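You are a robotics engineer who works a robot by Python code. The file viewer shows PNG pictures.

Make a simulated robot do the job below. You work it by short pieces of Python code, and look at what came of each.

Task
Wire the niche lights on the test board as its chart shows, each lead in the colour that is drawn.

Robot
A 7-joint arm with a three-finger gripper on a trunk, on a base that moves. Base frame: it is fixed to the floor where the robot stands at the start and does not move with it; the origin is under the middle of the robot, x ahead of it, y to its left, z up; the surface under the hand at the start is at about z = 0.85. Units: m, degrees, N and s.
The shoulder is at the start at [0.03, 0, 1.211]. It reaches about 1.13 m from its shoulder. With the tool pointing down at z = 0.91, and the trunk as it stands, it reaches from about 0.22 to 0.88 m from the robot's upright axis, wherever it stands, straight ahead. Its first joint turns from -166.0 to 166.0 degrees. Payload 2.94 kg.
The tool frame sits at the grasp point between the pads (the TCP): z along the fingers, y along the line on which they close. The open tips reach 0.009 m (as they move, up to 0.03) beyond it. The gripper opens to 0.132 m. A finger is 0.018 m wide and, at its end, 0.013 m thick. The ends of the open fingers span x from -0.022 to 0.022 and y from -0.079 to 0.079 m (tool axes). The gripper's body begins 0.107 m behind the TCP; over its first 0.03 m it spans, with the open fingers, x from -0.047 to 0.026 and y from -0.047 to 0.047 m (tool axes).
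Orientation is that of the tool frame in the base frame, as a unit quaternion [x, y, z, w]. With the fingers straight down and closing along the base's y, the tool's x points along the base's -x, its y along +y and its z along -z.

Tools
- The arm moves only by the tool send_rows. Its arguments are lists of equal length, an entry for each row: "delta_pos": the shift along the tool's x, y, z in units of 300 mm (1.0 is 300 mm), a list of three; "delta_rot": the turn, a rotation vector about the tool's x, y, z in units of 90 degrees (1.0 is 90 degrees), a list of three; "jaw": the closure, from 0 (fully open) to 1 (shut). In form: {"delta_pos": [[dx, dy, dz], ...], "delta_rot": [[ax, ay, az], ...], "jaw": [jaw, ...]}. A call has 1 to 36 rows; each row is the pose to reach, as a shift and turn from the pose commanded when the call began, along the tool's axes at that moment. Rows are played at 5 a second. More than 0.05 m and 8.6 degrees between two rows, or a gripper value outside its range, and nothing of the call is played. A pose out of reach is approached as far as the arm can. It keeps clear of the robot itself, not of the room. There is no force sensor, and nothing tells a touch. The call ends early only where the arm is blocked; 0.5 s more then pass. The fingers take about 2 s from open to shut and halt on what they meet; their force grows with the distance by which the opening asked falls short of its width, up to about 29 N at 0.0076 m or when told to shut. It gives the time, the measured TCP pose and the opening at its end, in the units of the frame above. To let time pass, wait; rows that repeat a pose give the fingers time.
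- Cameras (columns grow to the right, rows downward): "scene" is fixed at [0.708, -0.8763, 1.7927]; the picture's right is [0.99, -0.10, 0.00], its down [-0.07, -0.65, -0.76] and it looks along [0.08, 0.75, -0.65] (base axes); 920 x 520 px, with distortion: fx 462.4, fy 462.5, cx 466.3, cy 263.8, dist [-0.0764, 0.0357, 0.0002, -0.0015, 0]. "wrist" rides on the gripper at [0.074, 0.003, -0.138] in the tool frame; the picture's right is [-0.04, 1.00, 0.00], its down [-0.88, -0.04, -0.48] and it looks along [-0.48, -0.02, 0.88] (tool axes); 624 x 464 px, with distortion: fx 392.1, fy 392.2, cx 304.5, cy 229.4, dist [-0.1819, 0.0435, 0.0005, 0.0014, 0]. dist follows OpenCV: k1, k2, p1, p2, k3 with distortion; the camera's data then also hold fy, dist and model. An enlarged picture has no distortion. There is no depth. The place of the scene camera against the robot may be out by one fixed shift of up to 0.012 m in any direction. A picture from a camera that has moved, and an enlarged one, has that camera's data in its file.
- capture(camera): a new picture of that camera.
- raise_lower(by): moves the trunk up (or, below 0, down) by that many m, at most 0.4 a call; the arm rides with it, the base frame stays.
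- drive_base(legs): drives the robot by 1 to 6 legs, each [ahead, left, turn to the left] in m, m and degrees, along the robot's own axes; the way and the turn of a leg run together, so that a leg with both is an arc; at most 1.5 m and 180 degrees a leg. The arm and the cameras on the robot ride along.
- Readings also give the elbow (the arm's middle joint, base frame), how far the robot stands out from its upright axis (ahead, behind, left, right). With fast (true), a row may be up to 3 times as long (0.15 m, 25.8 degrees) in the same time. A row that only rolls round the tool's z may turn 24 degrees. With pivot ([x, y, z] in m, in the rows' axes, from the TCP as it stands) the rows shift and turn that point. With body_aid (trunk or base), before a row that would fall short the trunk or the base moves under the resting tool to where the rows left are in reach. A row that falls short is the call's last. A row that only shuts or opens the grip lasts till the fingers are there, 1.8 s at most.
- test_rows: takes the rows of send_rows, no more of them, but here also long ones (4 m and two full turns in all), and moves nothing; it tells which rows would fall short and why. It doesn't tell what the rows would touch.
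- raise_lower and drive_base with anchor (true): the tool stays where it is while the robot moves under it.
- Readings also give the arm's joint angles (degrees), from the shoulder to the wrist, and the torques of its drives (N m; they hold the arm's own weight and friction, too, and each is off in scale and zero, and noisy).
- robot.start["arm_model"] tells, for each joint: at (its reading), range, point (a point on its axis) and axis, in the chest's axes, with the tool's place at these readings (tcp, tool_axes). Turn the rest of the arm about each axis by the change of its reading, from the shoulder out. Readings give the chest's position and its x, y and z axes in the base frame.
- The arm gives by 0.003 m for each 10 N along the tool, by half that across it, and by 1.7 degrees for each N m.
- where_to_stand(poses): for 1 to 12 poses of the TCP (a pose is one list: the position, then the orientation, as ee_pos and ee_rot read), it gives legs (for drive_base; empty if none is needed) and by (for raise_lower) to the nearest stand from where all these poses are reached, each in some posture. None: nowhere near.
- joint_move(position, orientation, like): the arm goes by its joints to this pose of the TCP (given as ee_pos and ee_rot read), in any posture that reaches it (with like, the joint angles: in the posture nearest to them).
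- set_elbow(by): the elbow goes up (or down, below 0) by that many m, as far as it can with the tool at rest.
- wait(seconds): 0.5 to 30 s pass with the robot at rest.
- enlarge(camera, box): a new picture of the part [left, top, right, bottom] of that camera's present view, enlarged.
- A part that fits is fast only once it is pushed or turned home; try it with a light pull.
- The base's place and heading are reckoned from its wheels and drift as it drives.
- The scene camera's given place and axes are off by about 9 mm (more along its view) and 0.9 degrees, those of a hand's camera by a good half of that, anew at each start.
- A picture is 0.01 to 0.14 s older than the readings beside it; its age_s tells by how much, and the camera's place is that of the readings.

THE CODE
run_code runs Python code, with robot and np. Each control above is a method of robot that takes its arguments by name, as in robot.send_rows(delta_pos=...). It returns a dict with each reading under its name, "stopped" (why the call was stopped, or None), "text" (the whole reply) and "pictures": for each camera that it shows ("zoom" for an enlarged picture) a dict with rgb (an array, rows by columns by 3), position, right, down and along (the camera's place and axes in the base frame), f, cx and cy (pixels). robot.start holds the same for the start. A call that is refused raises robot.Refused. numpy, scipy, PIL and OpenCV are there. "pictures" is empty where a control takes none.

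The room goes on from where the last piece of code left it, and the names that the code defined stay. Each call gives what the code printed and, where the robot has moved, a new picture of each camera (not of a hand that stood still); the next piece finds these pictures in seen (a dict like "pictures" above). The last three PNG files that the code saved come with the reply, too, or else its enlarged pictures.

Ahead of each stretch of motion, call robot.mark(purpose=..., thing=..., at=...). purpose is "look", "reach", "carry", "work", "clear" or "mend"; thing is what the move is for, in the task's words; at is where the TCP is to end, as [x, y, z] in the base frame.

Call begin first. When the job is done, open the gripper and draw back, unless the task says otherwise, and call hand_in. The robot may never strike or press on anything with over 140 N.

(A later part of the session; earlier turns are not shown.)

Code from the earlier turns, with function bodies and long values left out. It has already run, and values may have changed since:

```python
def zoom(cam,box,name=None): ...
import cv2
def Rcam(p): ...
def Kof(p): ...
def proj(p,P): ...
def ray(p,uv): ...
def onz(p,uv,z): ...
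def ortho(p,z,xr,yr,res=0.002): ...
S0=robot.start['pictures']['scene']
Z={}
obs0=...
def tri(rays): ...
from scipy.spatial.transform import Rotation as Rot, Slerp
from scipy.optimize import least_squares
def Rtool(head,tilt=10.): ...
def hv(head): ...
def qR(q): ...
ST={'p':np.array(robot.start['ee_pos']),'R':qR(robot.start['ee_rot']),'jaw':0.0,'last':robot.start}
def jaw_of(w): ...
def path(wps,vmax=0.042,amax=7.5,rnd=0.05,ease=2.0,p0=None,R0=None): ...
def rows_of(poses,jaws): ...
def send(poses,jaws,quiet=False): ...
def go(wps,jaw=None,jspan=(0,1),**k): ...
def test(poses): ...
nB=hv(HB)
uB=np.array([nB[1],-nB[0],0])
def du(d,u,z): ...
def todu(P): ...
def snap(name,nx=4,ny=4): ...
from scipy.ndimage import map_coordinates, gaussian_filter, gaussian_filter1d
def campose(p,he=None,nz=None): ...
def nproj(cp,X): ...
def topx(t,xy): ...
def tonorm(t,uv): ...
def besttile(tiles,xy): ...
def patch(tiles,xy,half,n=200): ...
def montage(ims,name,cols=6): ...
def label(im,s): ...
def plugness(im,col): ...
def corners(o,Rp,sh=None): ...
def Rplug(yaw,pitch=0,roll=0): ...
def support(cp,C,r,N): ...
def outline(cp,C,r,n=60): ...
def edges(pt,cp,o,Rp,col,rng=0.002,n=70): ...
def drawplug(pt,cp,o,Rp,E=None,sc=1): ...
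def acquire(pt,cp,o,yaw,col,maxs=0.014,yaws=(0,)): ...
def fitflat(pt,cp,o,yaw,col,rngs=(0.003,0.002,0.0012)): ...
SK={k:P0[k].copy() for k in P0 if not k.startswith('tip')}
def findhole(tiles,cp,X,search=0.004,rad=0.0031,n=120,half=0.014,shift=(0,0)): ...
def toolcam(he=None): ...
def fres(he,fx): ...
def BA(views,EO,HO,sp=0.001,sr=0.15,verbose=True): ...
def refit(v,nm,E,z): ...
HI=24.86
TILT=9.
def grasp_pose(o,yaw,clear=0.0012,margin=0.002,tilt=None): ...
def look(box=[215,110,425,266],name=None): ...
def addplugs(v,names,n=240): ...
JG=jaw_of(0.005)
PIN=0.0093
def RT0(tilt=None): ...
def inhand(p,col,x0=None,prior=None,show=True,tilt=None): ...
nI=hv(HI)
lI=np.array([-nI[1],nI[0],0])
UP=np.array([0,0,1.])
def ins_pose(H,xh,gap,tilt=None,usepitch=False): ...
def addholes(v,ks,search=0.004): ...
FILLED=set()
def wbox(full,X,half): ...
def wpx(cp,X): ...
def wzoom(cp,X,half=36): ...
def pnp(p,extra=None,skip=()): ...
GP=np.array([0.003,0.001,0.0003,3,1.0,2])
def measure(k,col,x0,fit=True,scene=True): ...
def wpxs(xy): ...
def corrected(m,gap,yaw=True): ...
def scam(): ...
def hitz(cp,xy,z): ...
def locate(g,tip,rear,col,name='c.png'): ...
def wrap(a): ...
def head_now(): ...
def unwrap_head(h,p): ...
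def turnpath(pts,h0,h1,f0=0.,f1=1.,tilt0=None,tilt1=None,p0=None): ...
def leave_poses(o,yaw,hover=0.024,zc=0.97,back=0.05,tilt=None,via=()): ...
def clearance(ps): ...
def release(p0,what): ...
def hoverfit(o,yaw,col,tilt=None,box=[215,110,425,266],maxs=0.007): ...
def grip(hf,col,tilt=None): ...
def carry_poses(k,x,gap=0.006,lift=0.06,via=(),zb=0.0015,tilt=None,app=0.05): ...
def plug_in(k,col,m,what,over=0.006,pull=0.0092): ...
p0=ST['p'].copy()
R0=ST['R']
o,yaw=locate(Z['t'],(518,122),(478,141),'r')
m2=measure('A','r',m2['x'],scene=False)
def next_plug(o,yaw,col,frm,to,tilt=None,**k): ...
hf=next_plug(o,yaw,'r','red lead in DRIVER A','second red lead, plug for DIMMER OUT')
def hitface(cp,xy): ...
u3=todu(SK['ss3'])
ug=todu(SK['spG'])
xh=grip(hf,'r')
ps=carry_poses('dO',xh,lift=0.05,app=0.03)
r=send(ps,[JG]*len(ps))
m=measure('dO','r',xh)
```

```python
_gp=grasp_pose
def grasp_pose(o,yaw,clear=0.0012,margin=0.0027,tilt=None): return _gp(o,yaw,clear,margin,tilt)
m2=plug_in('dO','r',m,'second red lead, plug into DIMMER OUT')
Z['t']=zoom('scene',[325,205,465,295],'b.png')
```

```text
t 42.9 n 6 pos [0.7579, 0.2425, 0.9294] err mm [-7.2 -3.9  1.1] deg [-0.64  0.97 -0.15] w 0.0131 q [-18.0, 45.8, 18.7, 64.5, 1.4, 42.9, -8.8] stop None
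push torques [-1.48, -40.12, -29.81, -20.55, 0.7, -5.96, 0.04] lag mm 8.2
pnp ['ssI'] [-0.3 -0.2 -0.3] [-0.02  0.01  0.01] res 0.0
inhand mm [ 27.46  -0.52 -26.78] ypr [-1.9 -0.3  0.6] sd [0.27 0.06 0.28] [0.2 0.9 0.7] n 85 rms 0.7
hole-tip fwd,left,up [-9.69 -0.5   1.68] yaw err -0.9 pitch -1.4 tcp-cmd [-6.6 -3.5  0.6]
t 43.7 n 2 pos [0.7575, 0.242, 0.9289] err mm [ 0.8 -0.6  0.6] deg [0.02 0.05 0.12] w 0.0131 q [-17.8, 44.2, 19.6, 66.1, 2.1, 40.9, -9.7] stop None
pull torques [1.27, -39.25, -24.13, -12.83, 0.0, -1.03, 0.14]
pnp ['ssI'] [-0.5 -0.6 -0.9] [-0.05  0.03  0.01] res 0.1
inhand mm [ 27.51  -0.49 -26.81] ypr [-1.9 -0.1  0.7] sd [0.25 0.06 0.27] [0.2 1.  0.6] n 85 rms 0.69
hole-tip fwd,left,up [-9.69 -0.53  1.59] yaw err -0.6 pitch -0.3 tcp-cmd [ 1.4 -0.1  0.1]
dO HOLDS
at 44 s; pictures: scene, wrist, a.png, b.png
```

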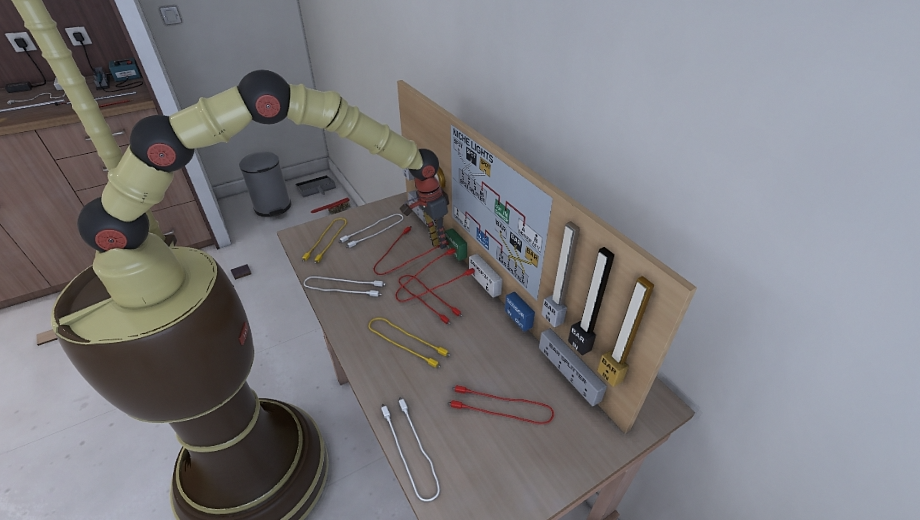

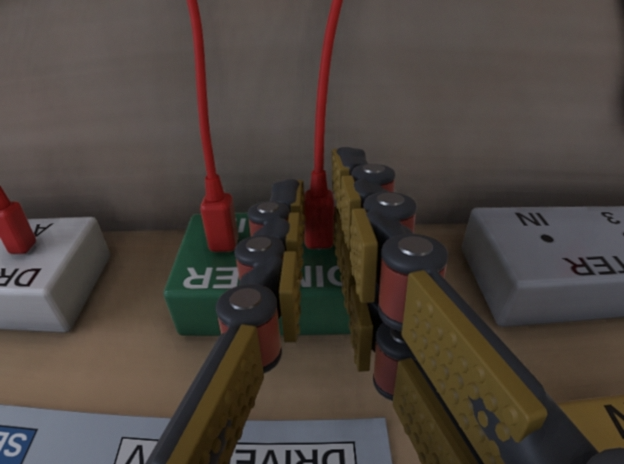

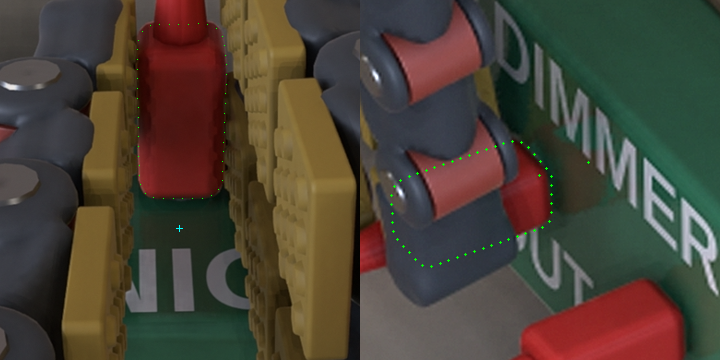

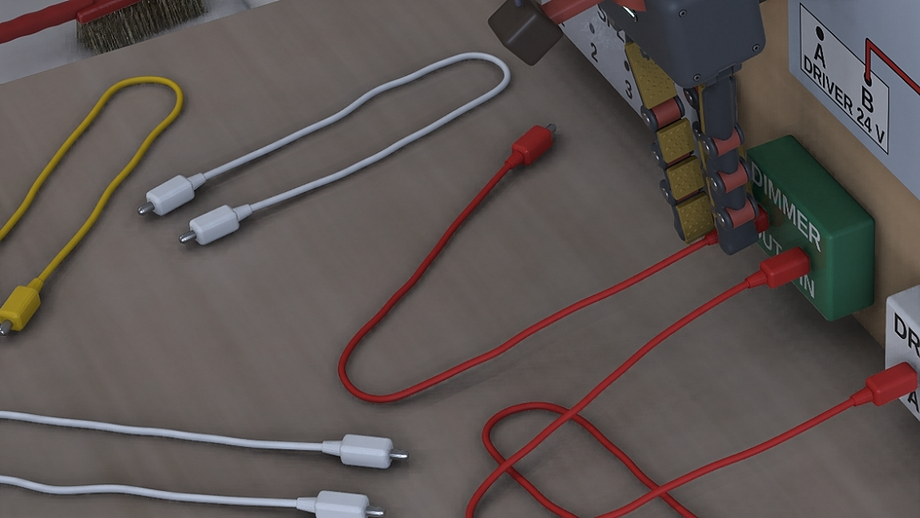

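```python
def plug_in(k,col,m,what,over=0.0055):
    robot.mark(purpose='work',thing=what,at=corrected(m,-PIN)[0].tolist())
    g0=m['e'][0]
    gs=[max(0.002,min(0.004,g0-0.002)),0.0,-0.004,-0.009,-PIN-over+0.002,-PIN-over]
    push=[corrected(m,g) for g in gs]
    r=send(push,[JG]*len(gs)); tq=r['joint torques']; lag=(ST['p']-np.array(r['ee_pos']))@nI
    print('push torques',tq,'lag mm %.1f'%(lag*1e3))
    m1=measure(k,col,m['x'],scene=False)
    if m1['e'][0]>-0.0083 or tq[5]>-3.3:
        print('NOT HOME'); return m1
    pull=float(np.clip((0.7-tq[5])/0.58*1e-3,0.007,0.0135)); p0=ST['p'].copy(); R0=ST['R']
    r=send([(p0-nI*pull*f,R0) for f in (0.55,1)],[JG]*2); print('pull %.1f torques'%(pull*1e3),r['joint torques'])
    m2=measure(k,col,m['x'])
    if m2['e'][0]<-0.0080: FILLED.add(k); print(k,'HOLDS')
    return m2
r=send([(ST['p']-nI*0.0025,ST['R'])],[JG]); print(r['joint torques'])
m2=measure('dO','r',m2['x'],scene=False); assert m2['e'][0]<-0.0083 and r['joint torques'][5]>0
o,yaw=locate(Z['t'],(555,127),(515,160),'r',name=None)
hf=next_plug(o,yaw,'r','second red lead in DIMMER OUT','second red lead, plug for SPOT SPLITTER IN',zc=0.96,back=0.03)
```

```text
t 44.0 n 1 pos [0.7581, 0.2421, 0.9287] err mm [3.6 0.6 0.4] deg [ 0.11 -0.28 -0.  ] w 0.0131 q [-17.8, 43.6, 19.9, 66.8, 2.1, 40.0, -9.7] stop None
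[1.91, -38.34, -22.42, -10.19, -0.08, 1.26, 0.05]
pnp ['ssI'] [-0.4 -0.5 -0.7] [-0.04  0.02  0.01] res 0.1
inhand mm [ 27.37  -0.51 -26.65] ypr [-1.8  0.1  0.5] sd [0.26 0.06 0.28] [0.2 0.9 0.6] n 85 rms 0.68
hole-tip fwd,left,up [-8.88 -0.01  0.64] yaw err -0.7 pitch 0.3 tcp-cmd [3.1 0.2 0.6]
scene plug [0.6635 0.4056 0.8548] du [ 0.773 -0.085  0.855] yaw 53.0 e 0.04
face clearance mm [4, 20, 31, 30, 30, 30, 31, 31, 31] table 24.9
t 45.3 n 2 pos [0.7564, 0.2406, 0.9297] err mm [ 0.1 -1.8  1.4] deg [ 0.11 -0.28 -0.  ] w 0.0299 q [-17.8, 44.4, 18.1, 68.1, 2.1, 39.9, -9.7] stop None
t 47.6 n 9 pos [0.6462, 0.3814, 0.909] err mm [ 0.2 -1.   2.4] deg [ 0.1  -0.17 -0.25] w 0.0299 q [-30.5, 40.1, 22.2, 74.0, 6.0, 34.9, -26.9] stop None
wrist plug [0.6635 0.4074 0.8548] yaw 53.0 e 0.06 moved [0.  1.8 0. ] | free dz 1.7 ypr [52.7 -0.4  0.5] | tcp-cmd [-0.2 -0.2  3.3]
at 48 s; pictures: scene, wrist, a.png
```

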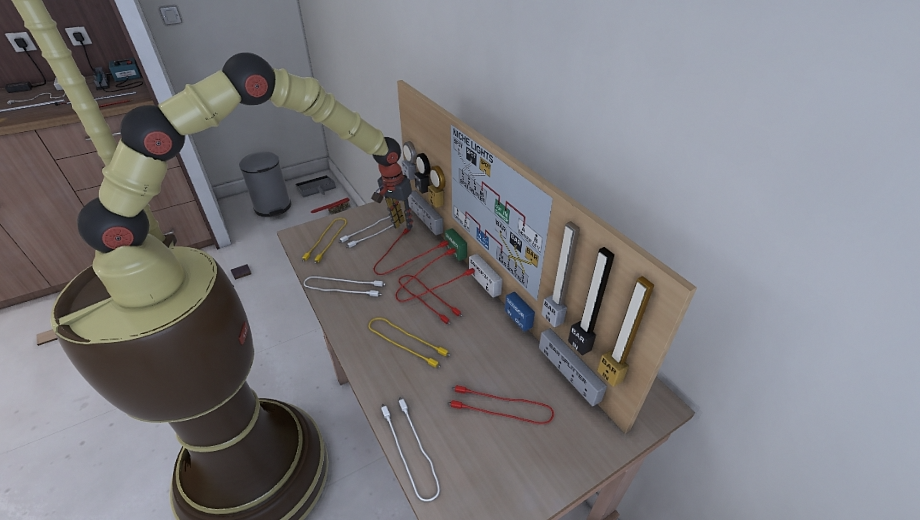

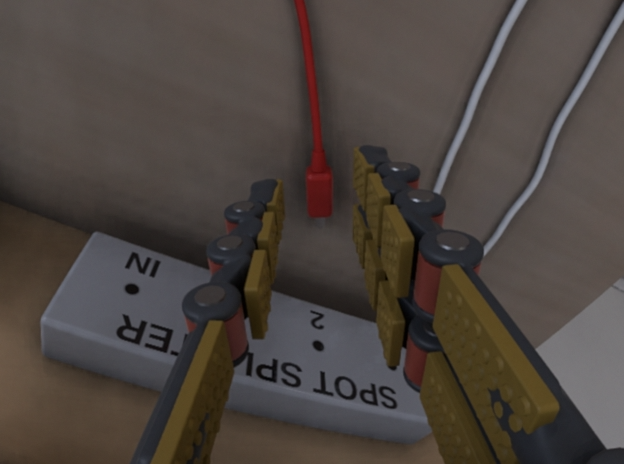

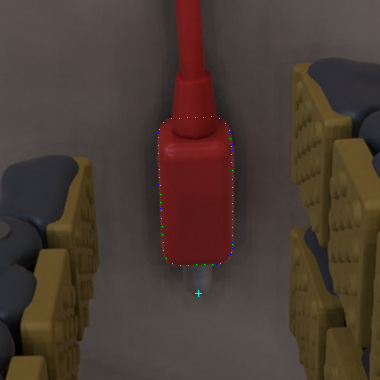

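```python
def fetch(hf,k,col,what,tilt=None,**kw):
    xh=grip(hf,col,tilt=tilt)
    ps=carry_poses(k,xh,tilt=tilt,**kw); clearance(ps)
    robot.mark(purpose='carry',thing=what,at=ps[-1][0].tolist())
    send(ps,[JG]*len(ps))
    return measure(k,col,xh)
m=fetch(hf,'ssI','r','second red lead, plug for SPOT SPLITTER IN',lift=0.045,app=0.025)
```

```text
t 50.1 n 3 pos [0.647, 0.3843, 0.8824] err mm [1.  0.4 2.4] deg [ 0.15 -0.02 -0.23] w 0.0132 q [-30.6, 42.5, 22.8, 72.7, 6.3, 33.3, -27.1] stop None
inhand mm [ 29.04  -0.27 -25.97] ypr [-1.   0.1  0.4] sd [0.37 0.06 0.37] [0.2 1.3 0.6] n 86 rms 0.59
face clearance mm [31, 32, 34, 37, 41, 26, 17] table 8.0
t 51.9 n 7 pos [0.6946, 0.3358, 0.9299] err mm [-0.7 -0.7  2. ] deg [ 0.11  0.19 -0.2 ] w 0.0132 q [-26.7, 41.1, 20.3, 71.3, 0.0, 37.9, 0.6] stop None
pnp ['ssI', 'ss2', 'ss1'] [ 0.3 -1.2  0.2] [-0.04 -0.01 -0.  ] res 0.2
inhand mm [ 29.33  -0.32 -26.29] ypr [-1.   0.5  0.5] sd [0.25 0.06 0.26] [0.2 0.9 0.7] n 83 rms 0.59
hole-tip fwd,left,up [ 7.19  1.3  -0.45] yaw err 0.3 pitch 0.5 tcp-cmd [-0.5 -1.6  1.9]
at 52 s; pictures: scene, wrist, b.png, a.png
```

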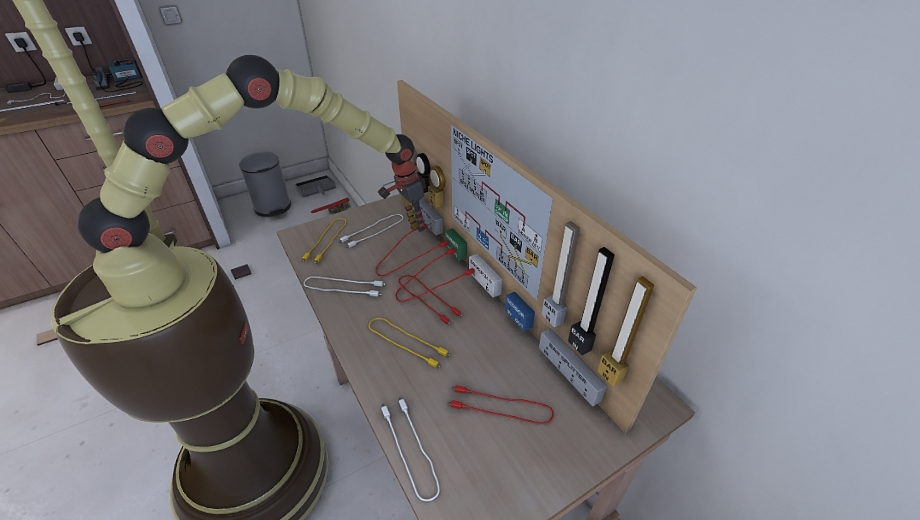

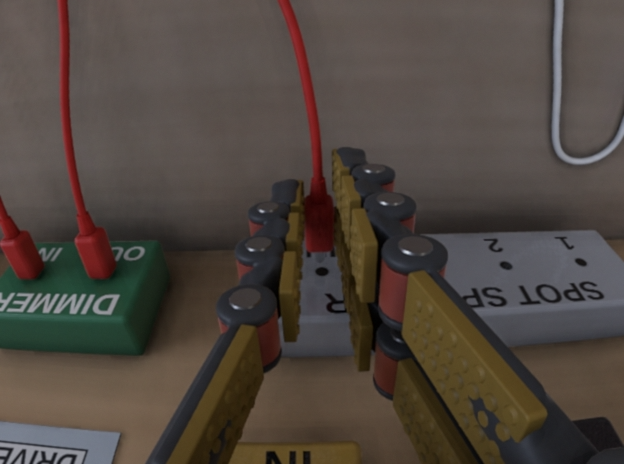

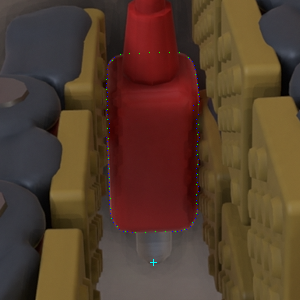

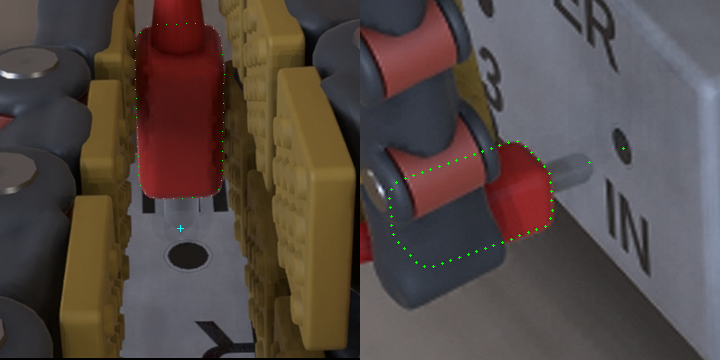

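```python
m2=plug_in('ssI','r',m,'second red lead, plug into SPOT SPLITTER IN')
Z['t']=zoom('scene',[285,190,455,305],'b.png')
```

```text
t 53.3 n 6 pos [0.7108, 0.3436, 0.9303] err mm [-3.9 -3.6  2.9] deg [-0.38  0.79  0.1 ] w 0.0132 q [-26.8, 45.0, 18.3, 66.6, -0.1, 41.7, 0.8] stop None
push torques [-1.92, -40.28, -28.9, -18.51, 0.41, -4.67, 0.04] lag mm 5.0
pnp ['ss2', 'ss1'] [-0.4 -1.3  1.3] [0.07 0.03 0.02] res 0.8
inhand mm [ 29.24  -0.47 -26.15] ypr [-1.5  0.6  1.4] sd [0.21 0.1  0.23] [0.3 0.8 0.5] n 83 rms 0.56
hole-tip fwd,left,up [-9.23 -0.14 -0.13] yaw err -0.2 pitch -0.4 tcp-cmd [-5.2 -3.6  2.5]
t 54.1 n 2 pos [0.7081, 0.3443, 0.9289] err mm [1.8 1.  1.5] deg [ 0.05 -0.06  0.13] w 0.0132 q [-26.9, 43.4, 19.2, 68.4, -0.1, 39.5, 0.9] stop None
pull 9.3 torques [-0.78, -37.72, -22.31, -10.6, 0.43, 0.22, 0.02]
pnp ['ss2', 'ss1'] [-0.4 -1.4  0.1] [-0.01  0.02  0.02] res 0.5
inhand mm [ 29.25  -0.48 -26.14] ypr [-1.5  0.5  1.4] sd [0.21 0.1  0.24] [0.2 0.8 0.6] n 83 rms 0.6
hole-tip fwd,left,up [-8.88 -0.01 -0.45] yaw err -0.3 pitch 0.6 tcp-cmd [ 2.5 -0.1  2.2]
ssI HOLDS
at 54 s; pictures: scene, wrist, a.png, b.png
```

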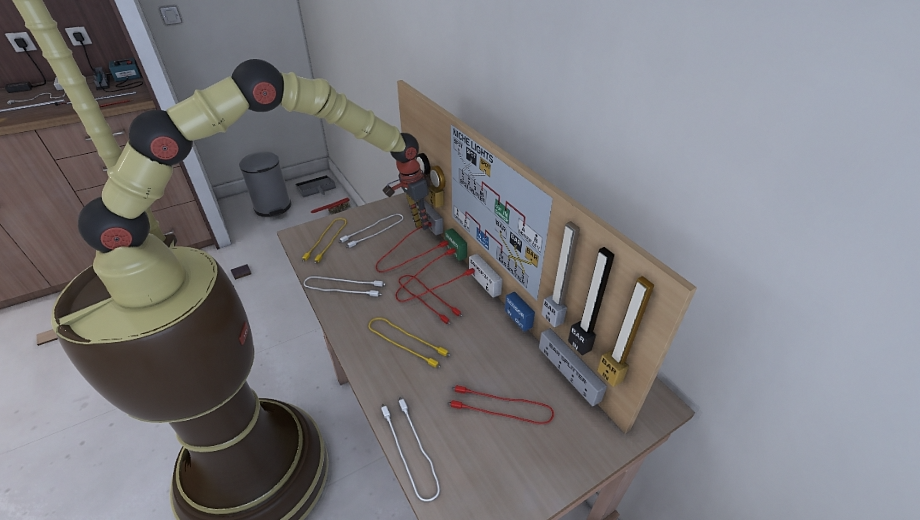

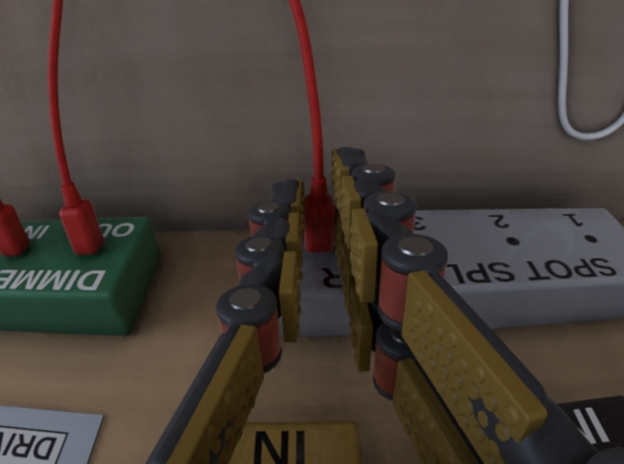

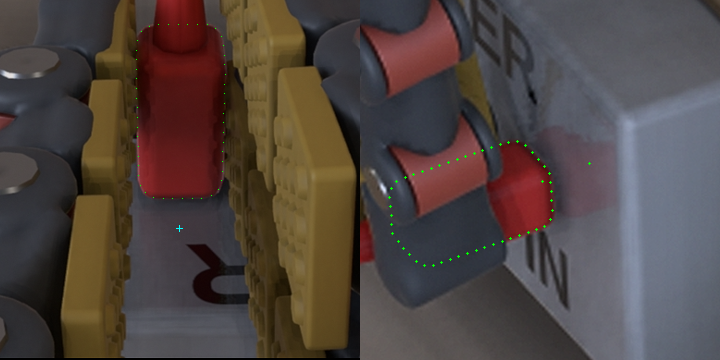

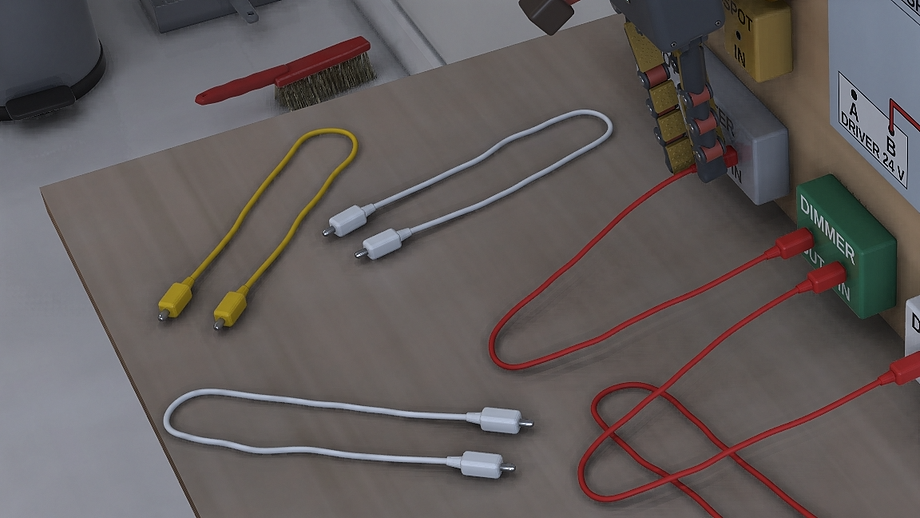

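```python
oa,ya=locate(Z['t'],(324,234),(375,207),'w',name='a.png')
ob_,yb=locate(Z['t'],(356,256),(410,233),'w',name='b.png')
for o_,y_ in ((oa,ya),(ob_,yb)):
    pg,_=grasp_pose(o_,y_); print('rel',wrap(y_-np.degrees(np.arctan2(pg[1],pg[0]))))
AM=robot.start['arm_model']
def fk(q,rd=None):
    rd=ST['last'] if rd is None else rd
    T=np.eye(4)
    for a0,pt,ax,qq in zip(AM['at'],AM['point'],AM['axis'],q):
        R=Rot.from_rotvec(np.array(ax)/np.linalg.norm(ax)*np.radians(qq-a0)).as_matrix(); M=np.eye(4); M[:3,:3]=R; M[:3,3]=np.array(pt)-R@np.array(pt); T=T@M
    C=np.array(rd['chest axes']).T
    return np.array(rd['chest position'])+C@(T[:3,:3]@AM['tcp']+T[:3,3]), C@T[:3,:3]@np.array(AM['tool_axes']).T
def ik(p,R,q0):
    q0=np.array(q0,float)
    def res(q):
        a,B=fk(q); return np.r_[(a-p)*1e3,Rot.from_matrix(B.T@R).as_rotvec(degrees=True)*3,(q-q0)*0.02]
    s=least_squares(res,q0); return s.x,np.abs(s.fun[:6]).max()
def ikpath(ps):
    q=ST['last']['joint angles']; Q=[]
    for p,R in ps: q,e=ik(p,R,q); Q.append(np.r_[q,e])
    Q=np.array(Q); print('ik end',Q[-1].round(1),'min',Q.min(0).round(0),'max',Q.max(0).round(0)); return Q
print(fk(ST['last']['joint angles'])[0],ST['last']['ee_pos'])
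p0,ps=leave_poses(oa,ya); print(len(ps)); Q=ikpath(ps)
```

```text
scene plug [0.4387 0.3599 0.8548] du [ 0.55  -0.139  0.855] yaw -137.8 e 0.03
scene plug [0.4648 0.3307 0.8548] du [ 0.561 -0.101  0.855] yaw -145.3 e 0.05
rel -177.26410765586465
rel 179.30218023311352
[0.70597942 0.34253715 0.93243559] [0.7081, 0.3443, 0.9289]
26
ik end [-41.6  31.1  28.7  83.1  -0.2  45.8 179.5   0. ] min [-42.  28.  19.  68. -13.  39.   1.   0.] max [-27.  43.  29.  83.  -0.  52. 179.   0.]
at 54 s; pictures: a.png, b.png
```

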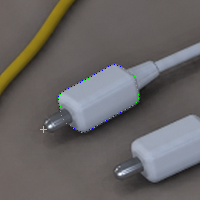

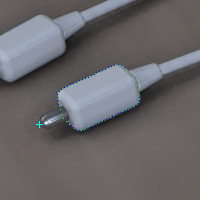

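```python
o,yaw=locate(Z['t'],(534,424),(478,417),'w',name=None)
hf=next_plug(o,yaw,'w','second red lead in SPOT SPLITTER IN','white lead, plug for SPOT SPLITTER 3')
```

```text
scene plug [0.5792 0.1363 0.8548] du [0.582 0.123 0.855] yaw -15.6 e 0.06
face clearance mm [5, 23, 56, 82, 109, 136, 164, 190, 208, 213, 215] table 24.9
t 55.3 n 2 pos [0.7092, 0.3444, 0.9309] err mm [1.1 0.3 3.5] deg [0.02 0.05 0.13] w 0.0301 q [-26.9, 43.4, 19.2, 68.3, -0.1, 39.7, 0.9] stop None
t 58.0 n 11 pos [0.5529, 0.1422, 0.9079] err mm [ 1.8 -1.9  1.3] deg [ 0.19 -0.05 -0.04] w 0.0301 q [-17.6, 18.2, 34.9, 99.6, -13.8, 19.9, 45.8] stop None
wrist plug [0.5785 0.137  0.8548] yaw -15.5 e 0.04 moved [-0.7  0.7  0. ] | free dz 1.6 ypr [-15.2  -0.4  -1.2] | tcp-cmd [ 0.6 -0.3  1.8]
at 58 s; pictures: scene, wrist, a.png
```

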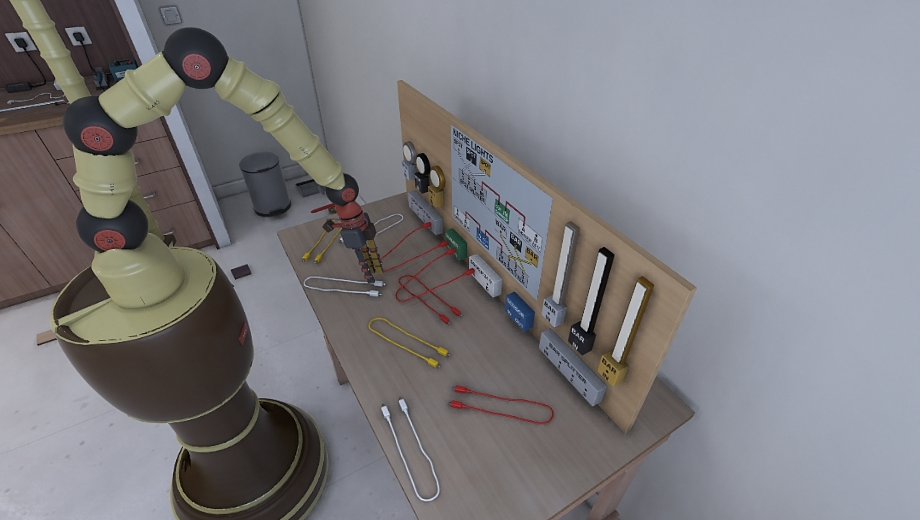

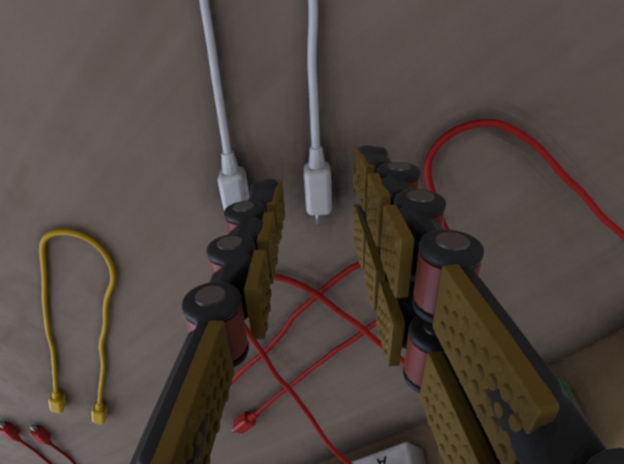

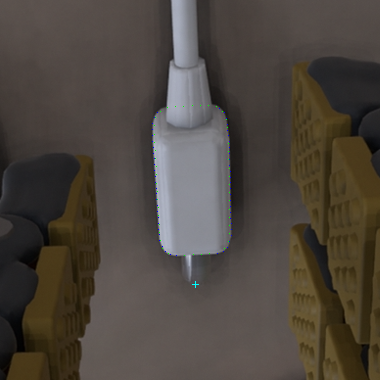

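```python
m=fetch(hf,'ss3','w','white lead, plug for SPOT SPLITTER 3',lift=0.07,via=[du(0.66,-0.045,0.955)],app=0.04)
```

```text
t 59.9 n 3 pos [0.5513, 0.1455, 0.8824] err mm [1.8 0.3 1.1] deg [ 0.08  0.08 -0.05] w 0.0133 q [-17.8, 20.4, 36.5, 98.2, -15.7, 17.7, 48.2] stop None
inhand mm [ 28.63  -0.2  -25.85] ypr [-0.7 -0.1  0.9] sd [0.43 0.07 0.43] [0.2 1.3 0.6] n 84 rms 0.65
face clearance mm [216, 211, 199, 180, 162, 144, 121, 89, 54, 26, 17] table 9.2
t 62.6 n 11 pos [0.6739, 0.3819, 0.9323] err mm [-0.8 -0.2  4.5] deg [-0.07  0.04 -0.33] w 0.0133 q [-31.0, 41.3, 21.0, 69.7, -1.2, 38.8, 6.2] stop None
pnp ['ss3', 'ss1'] [-0.1 -0.2 -0. ] [-0.04 -0.01  0.04] res 0.2
inhand mm [ 28.61  -0.34 -25.97] ypr [-1.1 -0.1  1.8] sd [0.26 0.06 0.26] [0.2 0.9 0.6] n 81 rms 0.71
hole-tip fwd,left,up [ 7.33 -0.81 -2.32] yaw err -0.3 pitch -0.1 tcp-cmd [-1.4  0.7  3.6]
at 63 s; pictures: scene, wrist, b.png, a.png
```

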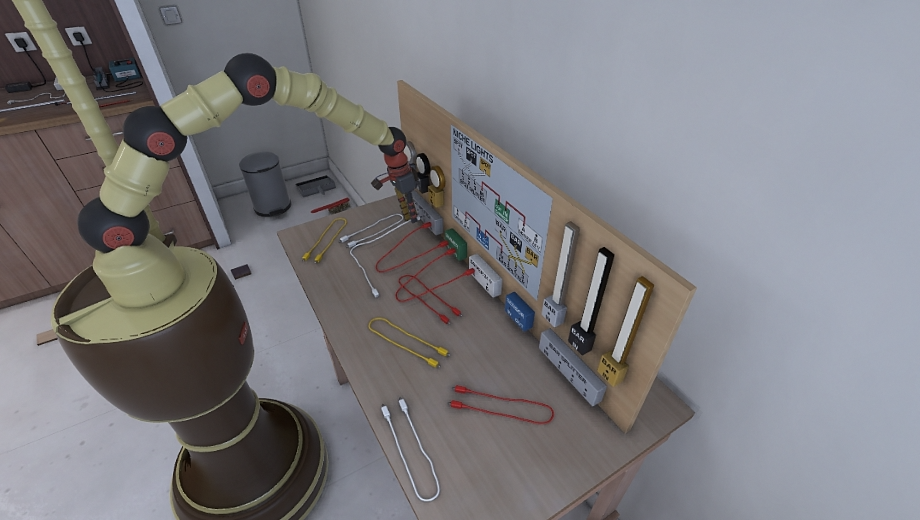

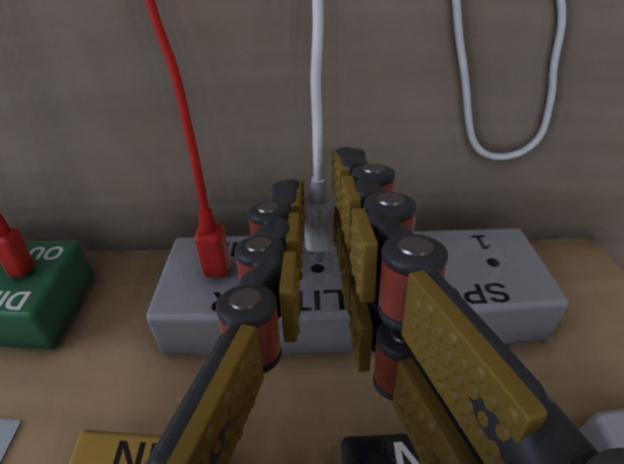

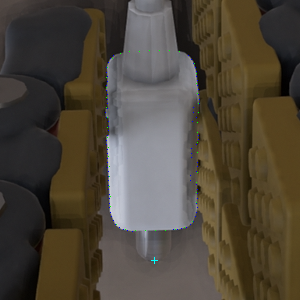

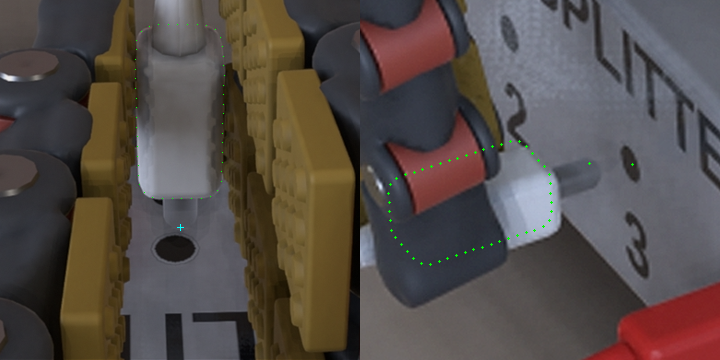

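```python
def scene_shift(g,fo,Rp,dirv,col,k,hole=True):
    """shift of the held plug along dirv that best fits its nose in the scene zoom"""
    cs=scam(); off=np.zeros(2)
    if hole:
        xy,rad,e,im=findhole([g],cs,SK[k],search=0.0015,n=110,half=0.009)
        if 0.0026<rad<0.0036 and e<0.06: off=xy-nproj(cs,SK[k])[0][0]
    xy,z=nproj(cs,fo); pt=patch([g],xy[0],0.03/z[0],360); G=gaussian_filter(plugness(pt['rgb'],col),1.2)
    C,r=corners(fo,Rp); Q,N=outline(cs,C,r,160); ax=Rp[:,0]
    front=np.array([fo+Rp@[-0.002,a,b] for a in np.linspace(-.005,.005,5) for b in np.linspace(-.005,.005,5)]); fq=nproj(cs,front)[0]
    a,b=nproj(cs,[fo,fo+ax*0.01])[0]; t=np.clip((Q-a)@(b-a)/((b-a)@(b-a)),0,1); dp=np.linalg.norm(Q-a-t[:,None]*(b-a),axis=1)*z[0]
    keep=(np.linalg.norm(Q[:,None]-fq[None],axis=2).min(1)*z[0]<0.004)&(dp>0.003)
    Q,N=Q[keep],N[keep]; dq=(nproj(cs,fo+dirv*0.001)[0][0]-xy[0]); ts=np.linspace(-3.5,3.5,71); sc=[]
    for t in ts:
        uv=topx(pt,Q+off+dq*t); f=lambda s:map_coordinates(G,[(uv+s*N)[:,1],(uv+s*N)[:,0]],order=1)
        sc.append(np.mean(np.sqrt(np.clip(f(-2.5)-f(2.5),0,None))))
    sc=gaussian_filter1d(np.array(sc),2); i=np.argmax(sc)
    return ts[i]*1e-3,off,sc[i]/np.median(sc)
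def measure(k,col,x0,fit=True,scene=True):
    p=look([240,165,400,305]); cp,ob,ims=pnp(p); tc=toolcam(); Rt=cp[1]@tc[1].T; pt_=cp[0]-Rt@tc[0]
    x,im=inhand(p,col,x0,prior=GP if scene else np.array([0.003,0.001,0.0001,3,1.0,2]),show=False)
    Lv=Rt@RT0(); Rp=Lv@Rplug(*x[3:]); ax=Rp[:,0]; fo=pt_+Lv@x[:3]; H=SK[k]
    if k in ob:
        dr=cp[1]@np.r_[ob[k],1]; dr/=np.linalg.norm(dr); H=cp[0]+dr*((H-cp[0])@dr)
    if scene:
        cs=scam(); xy,z=nproj(cs,fo); c=wpxs(xy[0]); g=robot.enlarge(camera='scene',box=[int(c[0]-32),int(c[1]-18),int(c[0]+32),int(c[1]+18)])['pictures']['zoom']; off=np.zeros(2)
        if k in ob:
            dv=fo-cp[0]; dv/=np.linalg.norm(dv); t,off,q=scene_shift(g,fo,Rp,dv,col,k); print('scene: shift along ray %.1f mm, quality %.1f, hole off'%(t*1e3,q),(off*z[0]*1e3).round(1))
            if q>1.25 and abs(t)<0.0032 and fit: fo=fo+dv*t; x[:3]=Lv.T@(fo-pt_)
    tip=fo+ax*PIN; d=H-tip; e=np.array([d@nI,d@lI,d[2]]); ye=np.degrees(np.arctan2(ax@lI,ax@nI)); pe=np.degrees(np.arcsin(ax[2]))
    print('inhand',(x[:3]*1e3).round(1),x[3:].round(1),'HOLE-TIP fwd,left,up',(e*1e3).round(2),'yaw err %.1f pitch %.1f'%(ye,pe),'tcp-cmd',((pt_-ST['p'])*1e3).round(1))
    xy,z=nproj(cp,fo); pw=patch([p],xy[0],0.028/z[0],300); out=[drawplug(pw,cp,fo,Rp)]
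    if scene:
        xy,z=nproj(cs,fo); ps=patch([g],xy[0],0.025/z[0],300); im=np.ascontiguousarray(np.clip(ps['rgb']*1.2,0,255).astype(np.uint8)); C,r_=corners(fo,Rp); Q,N=outline(cs,C,r_,50)
        for q in list(topx(ps,Q+off))+list(topx(ps,nproj(cs,[tip,SK[k]])[0]+off)): cv2.circle(im,tuple(np.round(q).astype(int)),1,(0,255,0),-1)
        out.append(im)
    montage(out,'a.png')
    return dict(e=e,yaw=ye,pitch=pe,x=x,tipv=tip-pt_,tcp=pt_,ob=ob,p=p)
m=measure('ss3','w',m['x'])
```

```text
pnp ['ss3', 'ss1'] [-0.1 -0.2 -0. ] [-0.03 -0.01  0.03] res 0.2
scene: shift along ray 3.0 mm, quality 2.6, hole off [-0.3 -0.1]
inhand [ 30.5  -0.3 -28.2] [-1.3  0.1  1.7] HOLE-TIP fwd,left,up [ 5.49 -0.8  -0.13] yaw err -0.5 pitch 0.1 tcp-cmd [-1.5  0.7  3.6]
at 63 s; pictures: a.png
```

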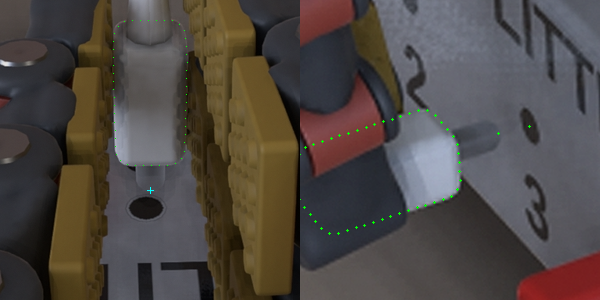

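```python
GP=np.array([0.003,0.001,0.00015,3,1.0,2])
m2=plug_in('ss3','w',m,'white lead, plug into SPOT SPLITTER 3')
Z['t']=zoom('scene',[285,190,455,305],'b.png')
```

```text
t 64.3 n 6 pos [0.689, 0.3889, 0.9317] err mm [-4.6 -0.7  4.1] deg [-0.16  0.72 -0.1 ] w 0.0133 q [-30.5, 45.6, 17.1, 67.2, -0.4, 41.5, 4.4] stop None
push torques [4.68, -40.69, -25.55, -18.41, -0.95, -3.73, 0.09] lag mm 4.4
pnp ['ss1'] [ 0.4 -0.   0.1] [ 0.   -0.01 -0.01] res 0.0
inhand [ 30.   -0.6 -28.2] [-2.4  0.2 -1.3] HOLE-TIP fwd,left,up [-10.11  -0.22   1.8 ] yaw err -0.9 pitch -0.5 tcp-cmd [-5.1 -0.6  2.3]
t 64.9 n 2 pos [0.6882, 0.3881, 0.9302] err mm [1.5 1.7 2.6] deg [ 0.37 -0.11  0.05] w 0.0133 q [-30.6, 44.2, 17.8, 68.8, -0.4, 39.5, 4.2] stop None
pull 7.6 torques [2.55, -39.13, -23.48, -11.16, -0.61, -0.03, 0.2]
pnp ['ss1'] [-0.6 -0.5 -0.7] [-0.04  0.03  0.01] res 0.1
inhand [ 30.   -0.6 -28.1] [-2.4  0.5 -1. ] HOLE-TIP fwd,left,up [-9.58  0.31  0.68] yaw err -0.5 pitch 0.8 tcp-cmd [1.2 1.5 2.7]
ss3 HOLDS
at 65 s; pictures: scene, wrist, a.png, b.png
```

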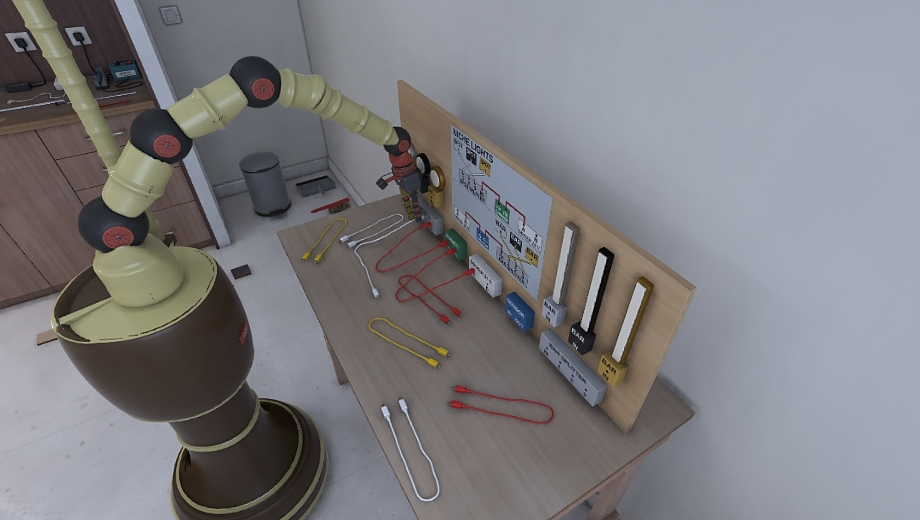

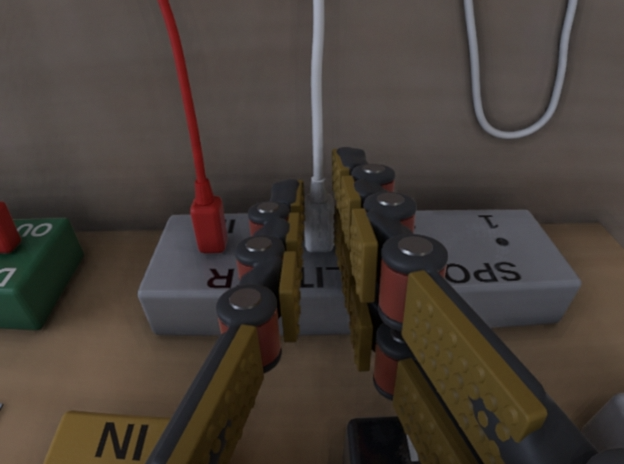

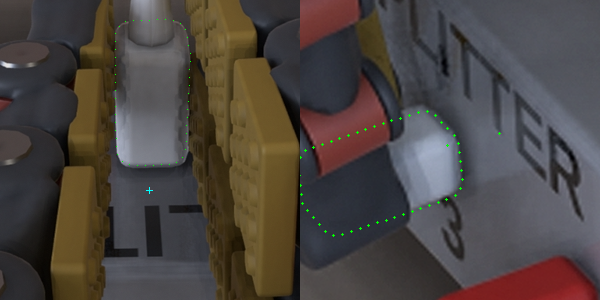

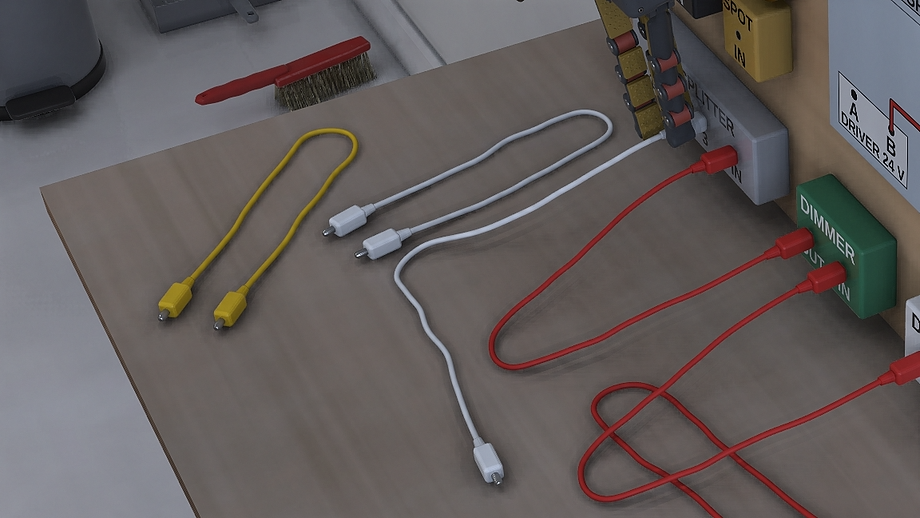

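```python
def szoom(X,hw=32,hh=18):
    xy,z=nproj(scam(),X); c=wpxs(xy[0]); c=np.clip(c,[hw,hh],[920-hw,520-hh]); return robot.enlarge(camera='scene',box=[int(c[0]-hw),int(c[1]-hh),int(c[0]+hw),int(c[1]+hh)])['pictures']['zoom']
def seat(k,col):
    cs=scam(); X=SK[k]; g=szoom(X-nI*0.012,40,22); xy,z=nproj(cs,X-nI*0.012); pt=patch([g],xy[0],0.026/z[0],200); x=np.zeros(6)
    def pose(x): return X-nI*x[0]+lI*x[1]+UP*x[2],Rplug(HI+x[3],x[4],x[5])
    for rng in (0.002,0.001):
        E=edges(pt,cs,*pose(x),col,rng,n=90)
        def res(x):
            C,r=corners(*pose(x)); e=((E[0]*E[1]).sum(1)-support(cs,C,r,E[1]))*z[0]/0.00015
            return np.r_[np.sign(e)*np.sqrt(np.log1p(e*e))*0.7,x[1:3]/0.0002,x[3:5]/1.0,x[5]/5]
        x=least_squares(res,x,x_scale=[1e-3]*3+[1]*3).x
    print(k,'gap mm %.2f'%(x[0]*1e3),'side,up',(x[1:3]*1e3).round(2),'ypr',x[3:].round(1))
    return label(drawplug(pt,cs,*pose(x)),k)
montage([seat(k,'r') for k in ['A','dI','dO','ssI']],'a.png')
cs=scam(); S=robot.capture(camera='scene')['pictures']['scene']
def spx(uv,z):
    d=ray(S0,uv)@Rcam(S0).T; return np.array([hitz(cs,q[:2]/q[2],z) for q in d])
print(todu(spx([[278,232],[415,519],[694,412],[560,519],[627,432]],0.8486)).round(3))
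ex=[ins_pose(SK[k],xh,-0.015) for k in ['spS','ss1','bG','bs3']]
r=robot.where_to_stand(poses=[list(p)+list(Rot.from_matrix(R).as_quat()) for p,R in ex]); print(r['text'])
for d_ in (0.0,0.03,0.05):
    sh_=du(d_,0.29,0); print(d_,[ik(p-sh_,R,[0 if 1 else 0,50,12,50,0,55,0])[0].round(0).tolist()+[round(ik(p-sh_,R,[0,50,12,50,0,55,0])[1],1)] for p,R in ex])
print(ST['last']['text'])
```

```text
A gap mm 0.63 side,up [-0.  0.] ypr [0.8 1.3 0.6]
dI gap mm 0.49 side,up [-0.04 -0.03] ypr [0.8 1.5 0.7]
dO gap mm 0.80 side,up [-0.2  -0.21] ypr [1.  1.7 3.6]
ssI gap mm 0.31 side,up [0.08 0.1 ] ypr [-0.1 -0.   0.6]
[[ 0.384 -0.305  0.849]
 [ 0.366  0.755  0.849]
 [ 1.019  0.889  0.849]
 [ 0.603  0.902  0.849]
 [ 0.849  0.84   0.849]]
legs: [[0.3, -0.15, 0.0]]
by: 0.1
0.0 [[-59.0, 84.0, -10.0, 16.0, -5.0, 81.0, 33.0, np.float64(3.6)], [-57.0, 75.0, 2.0, 29.0, -5.0, 66.0, 33.0, np.float64(0.0)], [8.0, 73.0, -2.0, 26.0, 5.0, 76.0, -35.0, np.float64(0.0)], [6.0, 69.0, 7.0, 36.0, 6.0, 61.0, -34.0, np.float64(0.0)]]
0.03 [[-60.0, 68.0, 1.0, 30.0, -5.0, 73.0, 35.0, np.float64(0.0)], [-58.0, 66.0, 9.0, 39.0, -6.0, 59.0, 35.0, np.float64(0.0)], [9.0, 61.0, 5.0, 38.0, 6.0, 68.0, -37.0, np.float64(0.0)], [7.0, 61.0, 12.0, 44.0, 6.0, 56.0, -36.0, np.float64(0.0)]]
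0.05 [[-61.0, 62.0, 5.0, 37.0, -6.0, 68.0, 37.0, np.float64(0.0)], [-59.0, 61.0, 12.0, 44.0, -6.0, 56.0, 36.0, np.float64(0.0)], [10.0, 56.0, 8.0, 43.0, 6.0, 65.0, -38.0, np.float64(0.0)], [8.0, 57.0, 14.0, 48.0, 6.0, 53.0, -37.0, np.float64(0.0)]]
time: 64.9
ee_pos: [0.6882, 0.3881, 0.9302]
ee_rot: [-0.229, 0.97, 0.021, 0.078]
gripper_width: 0.0133
joint angles: [-30.6, 44.2, 17.8, 68.8, -0.4, 39.5, 4.2]
joint torques: [2.55, -39.13, -23.48, -11.16, -0.61, -0.03, 0.2]
elbow: [0.3532, 0.1907, 1.4451]
joints allow a turn about the tool's z of: [160.0, -170.0]
trunk travel left (down, up): [-0.275, 0.265]
robot x, y, heading: [0.0063, 0.0033, 0.2]
stands out: [0.72, 0.27, 0.432, 0.27]
chest position: [0.0076, 0.0049, 1.2096]
chest axes: [[1.0, -0.0001, -0.0054], [0.0, 1.0, -0.0046], [0.0054, 0.0046, 1.0]]
at 65 s; pictures: scene, wrist, a.png
```

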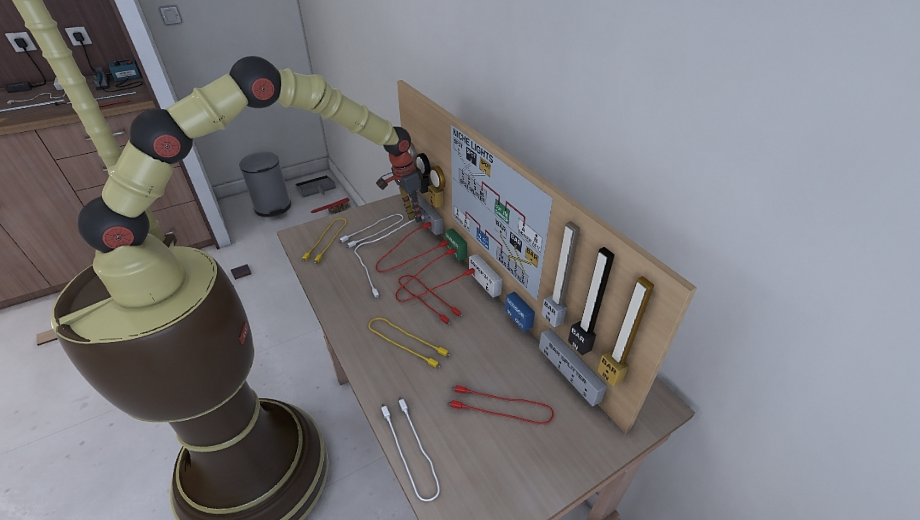

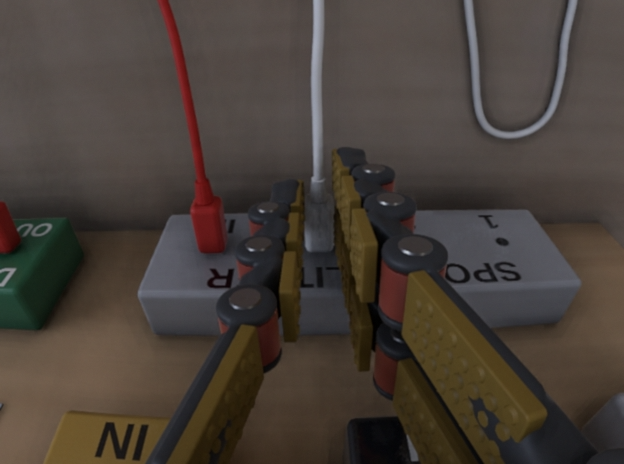

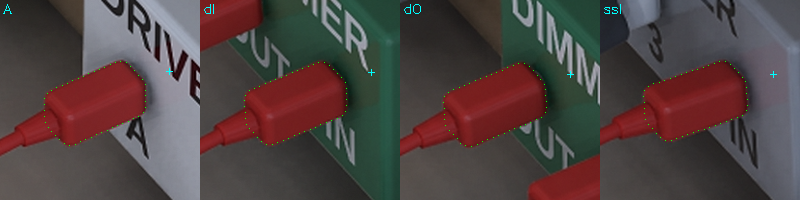

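```python
p0=ST['p']+nI*0.0015
release(p0,'white lead in SPOT SPLITTER 3')
pb=du(0.64,0.02,1.03)
robot.mark(purpose='reach',thing='far white lead, plug for SPOT SPLITTER 2',at=[0.62,-0.29,0.883])
r=go([(p0+UP*0.022-nI*0.006,ST['R']),(pb,Rtool(HI+10,TILT))],rnd=0.02)
pre=r
dv=du(0.055,0.285,0)
r=robot.drive_base(legs=[[float(dv[0]),float(dv[1]),0.0]]); print(r['text'])
```

```text
t 66.0 n 2 pos [0.6891, 0.388, 0.9311] err mm [1.1 1.  3.5] deg [-0.24 -0.02  0.12] w 0.03 q [-30.7, 44.6, 17.6, 68.5, -1.2, 40.1, 4.9] stop None
t 67.8 n 7 pos [0.588, 0.2547, 1.0322] err mm [0.4 0.3 2.2] deg [0.02 0.11 0.05] w 0.03 q [-23.6, 17.6, 23.5, 94.4, 3.3, 35.5, -13.8] stop None
time: 70.3
ee_pos: [0.7575, 0.0258, 1.032]
ee_rot: [-0.301, 0.95, 0.024, 0.073]
gripper_width: 0.03
joint angles: [-23.6, 17.7, 23.4, 94.2, 3.2, 35.8, -13.7]
joint torques: [-1.06, -28.21, -20.91, -10.79, 0.09, -0.51, 0.09]
elbow: [0.4254, -0.1304, 1.5611]
trunk travel left (down, up): [-0.275, 0.265]
robot x, y, heading: [0.171, -0.2322, 0.3]
stands out: [0.622, 0.28, 0.296, 0.27]
chest position: [0.1757, -0.2274, 1.2103]
chest axes: [[1.0, 0.0046, -0.005], [-0.0046, 1.0, -0.0023], [0.0049, 0.0023, 1.0]]
at 70 s; pictures: scene, wrist
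```

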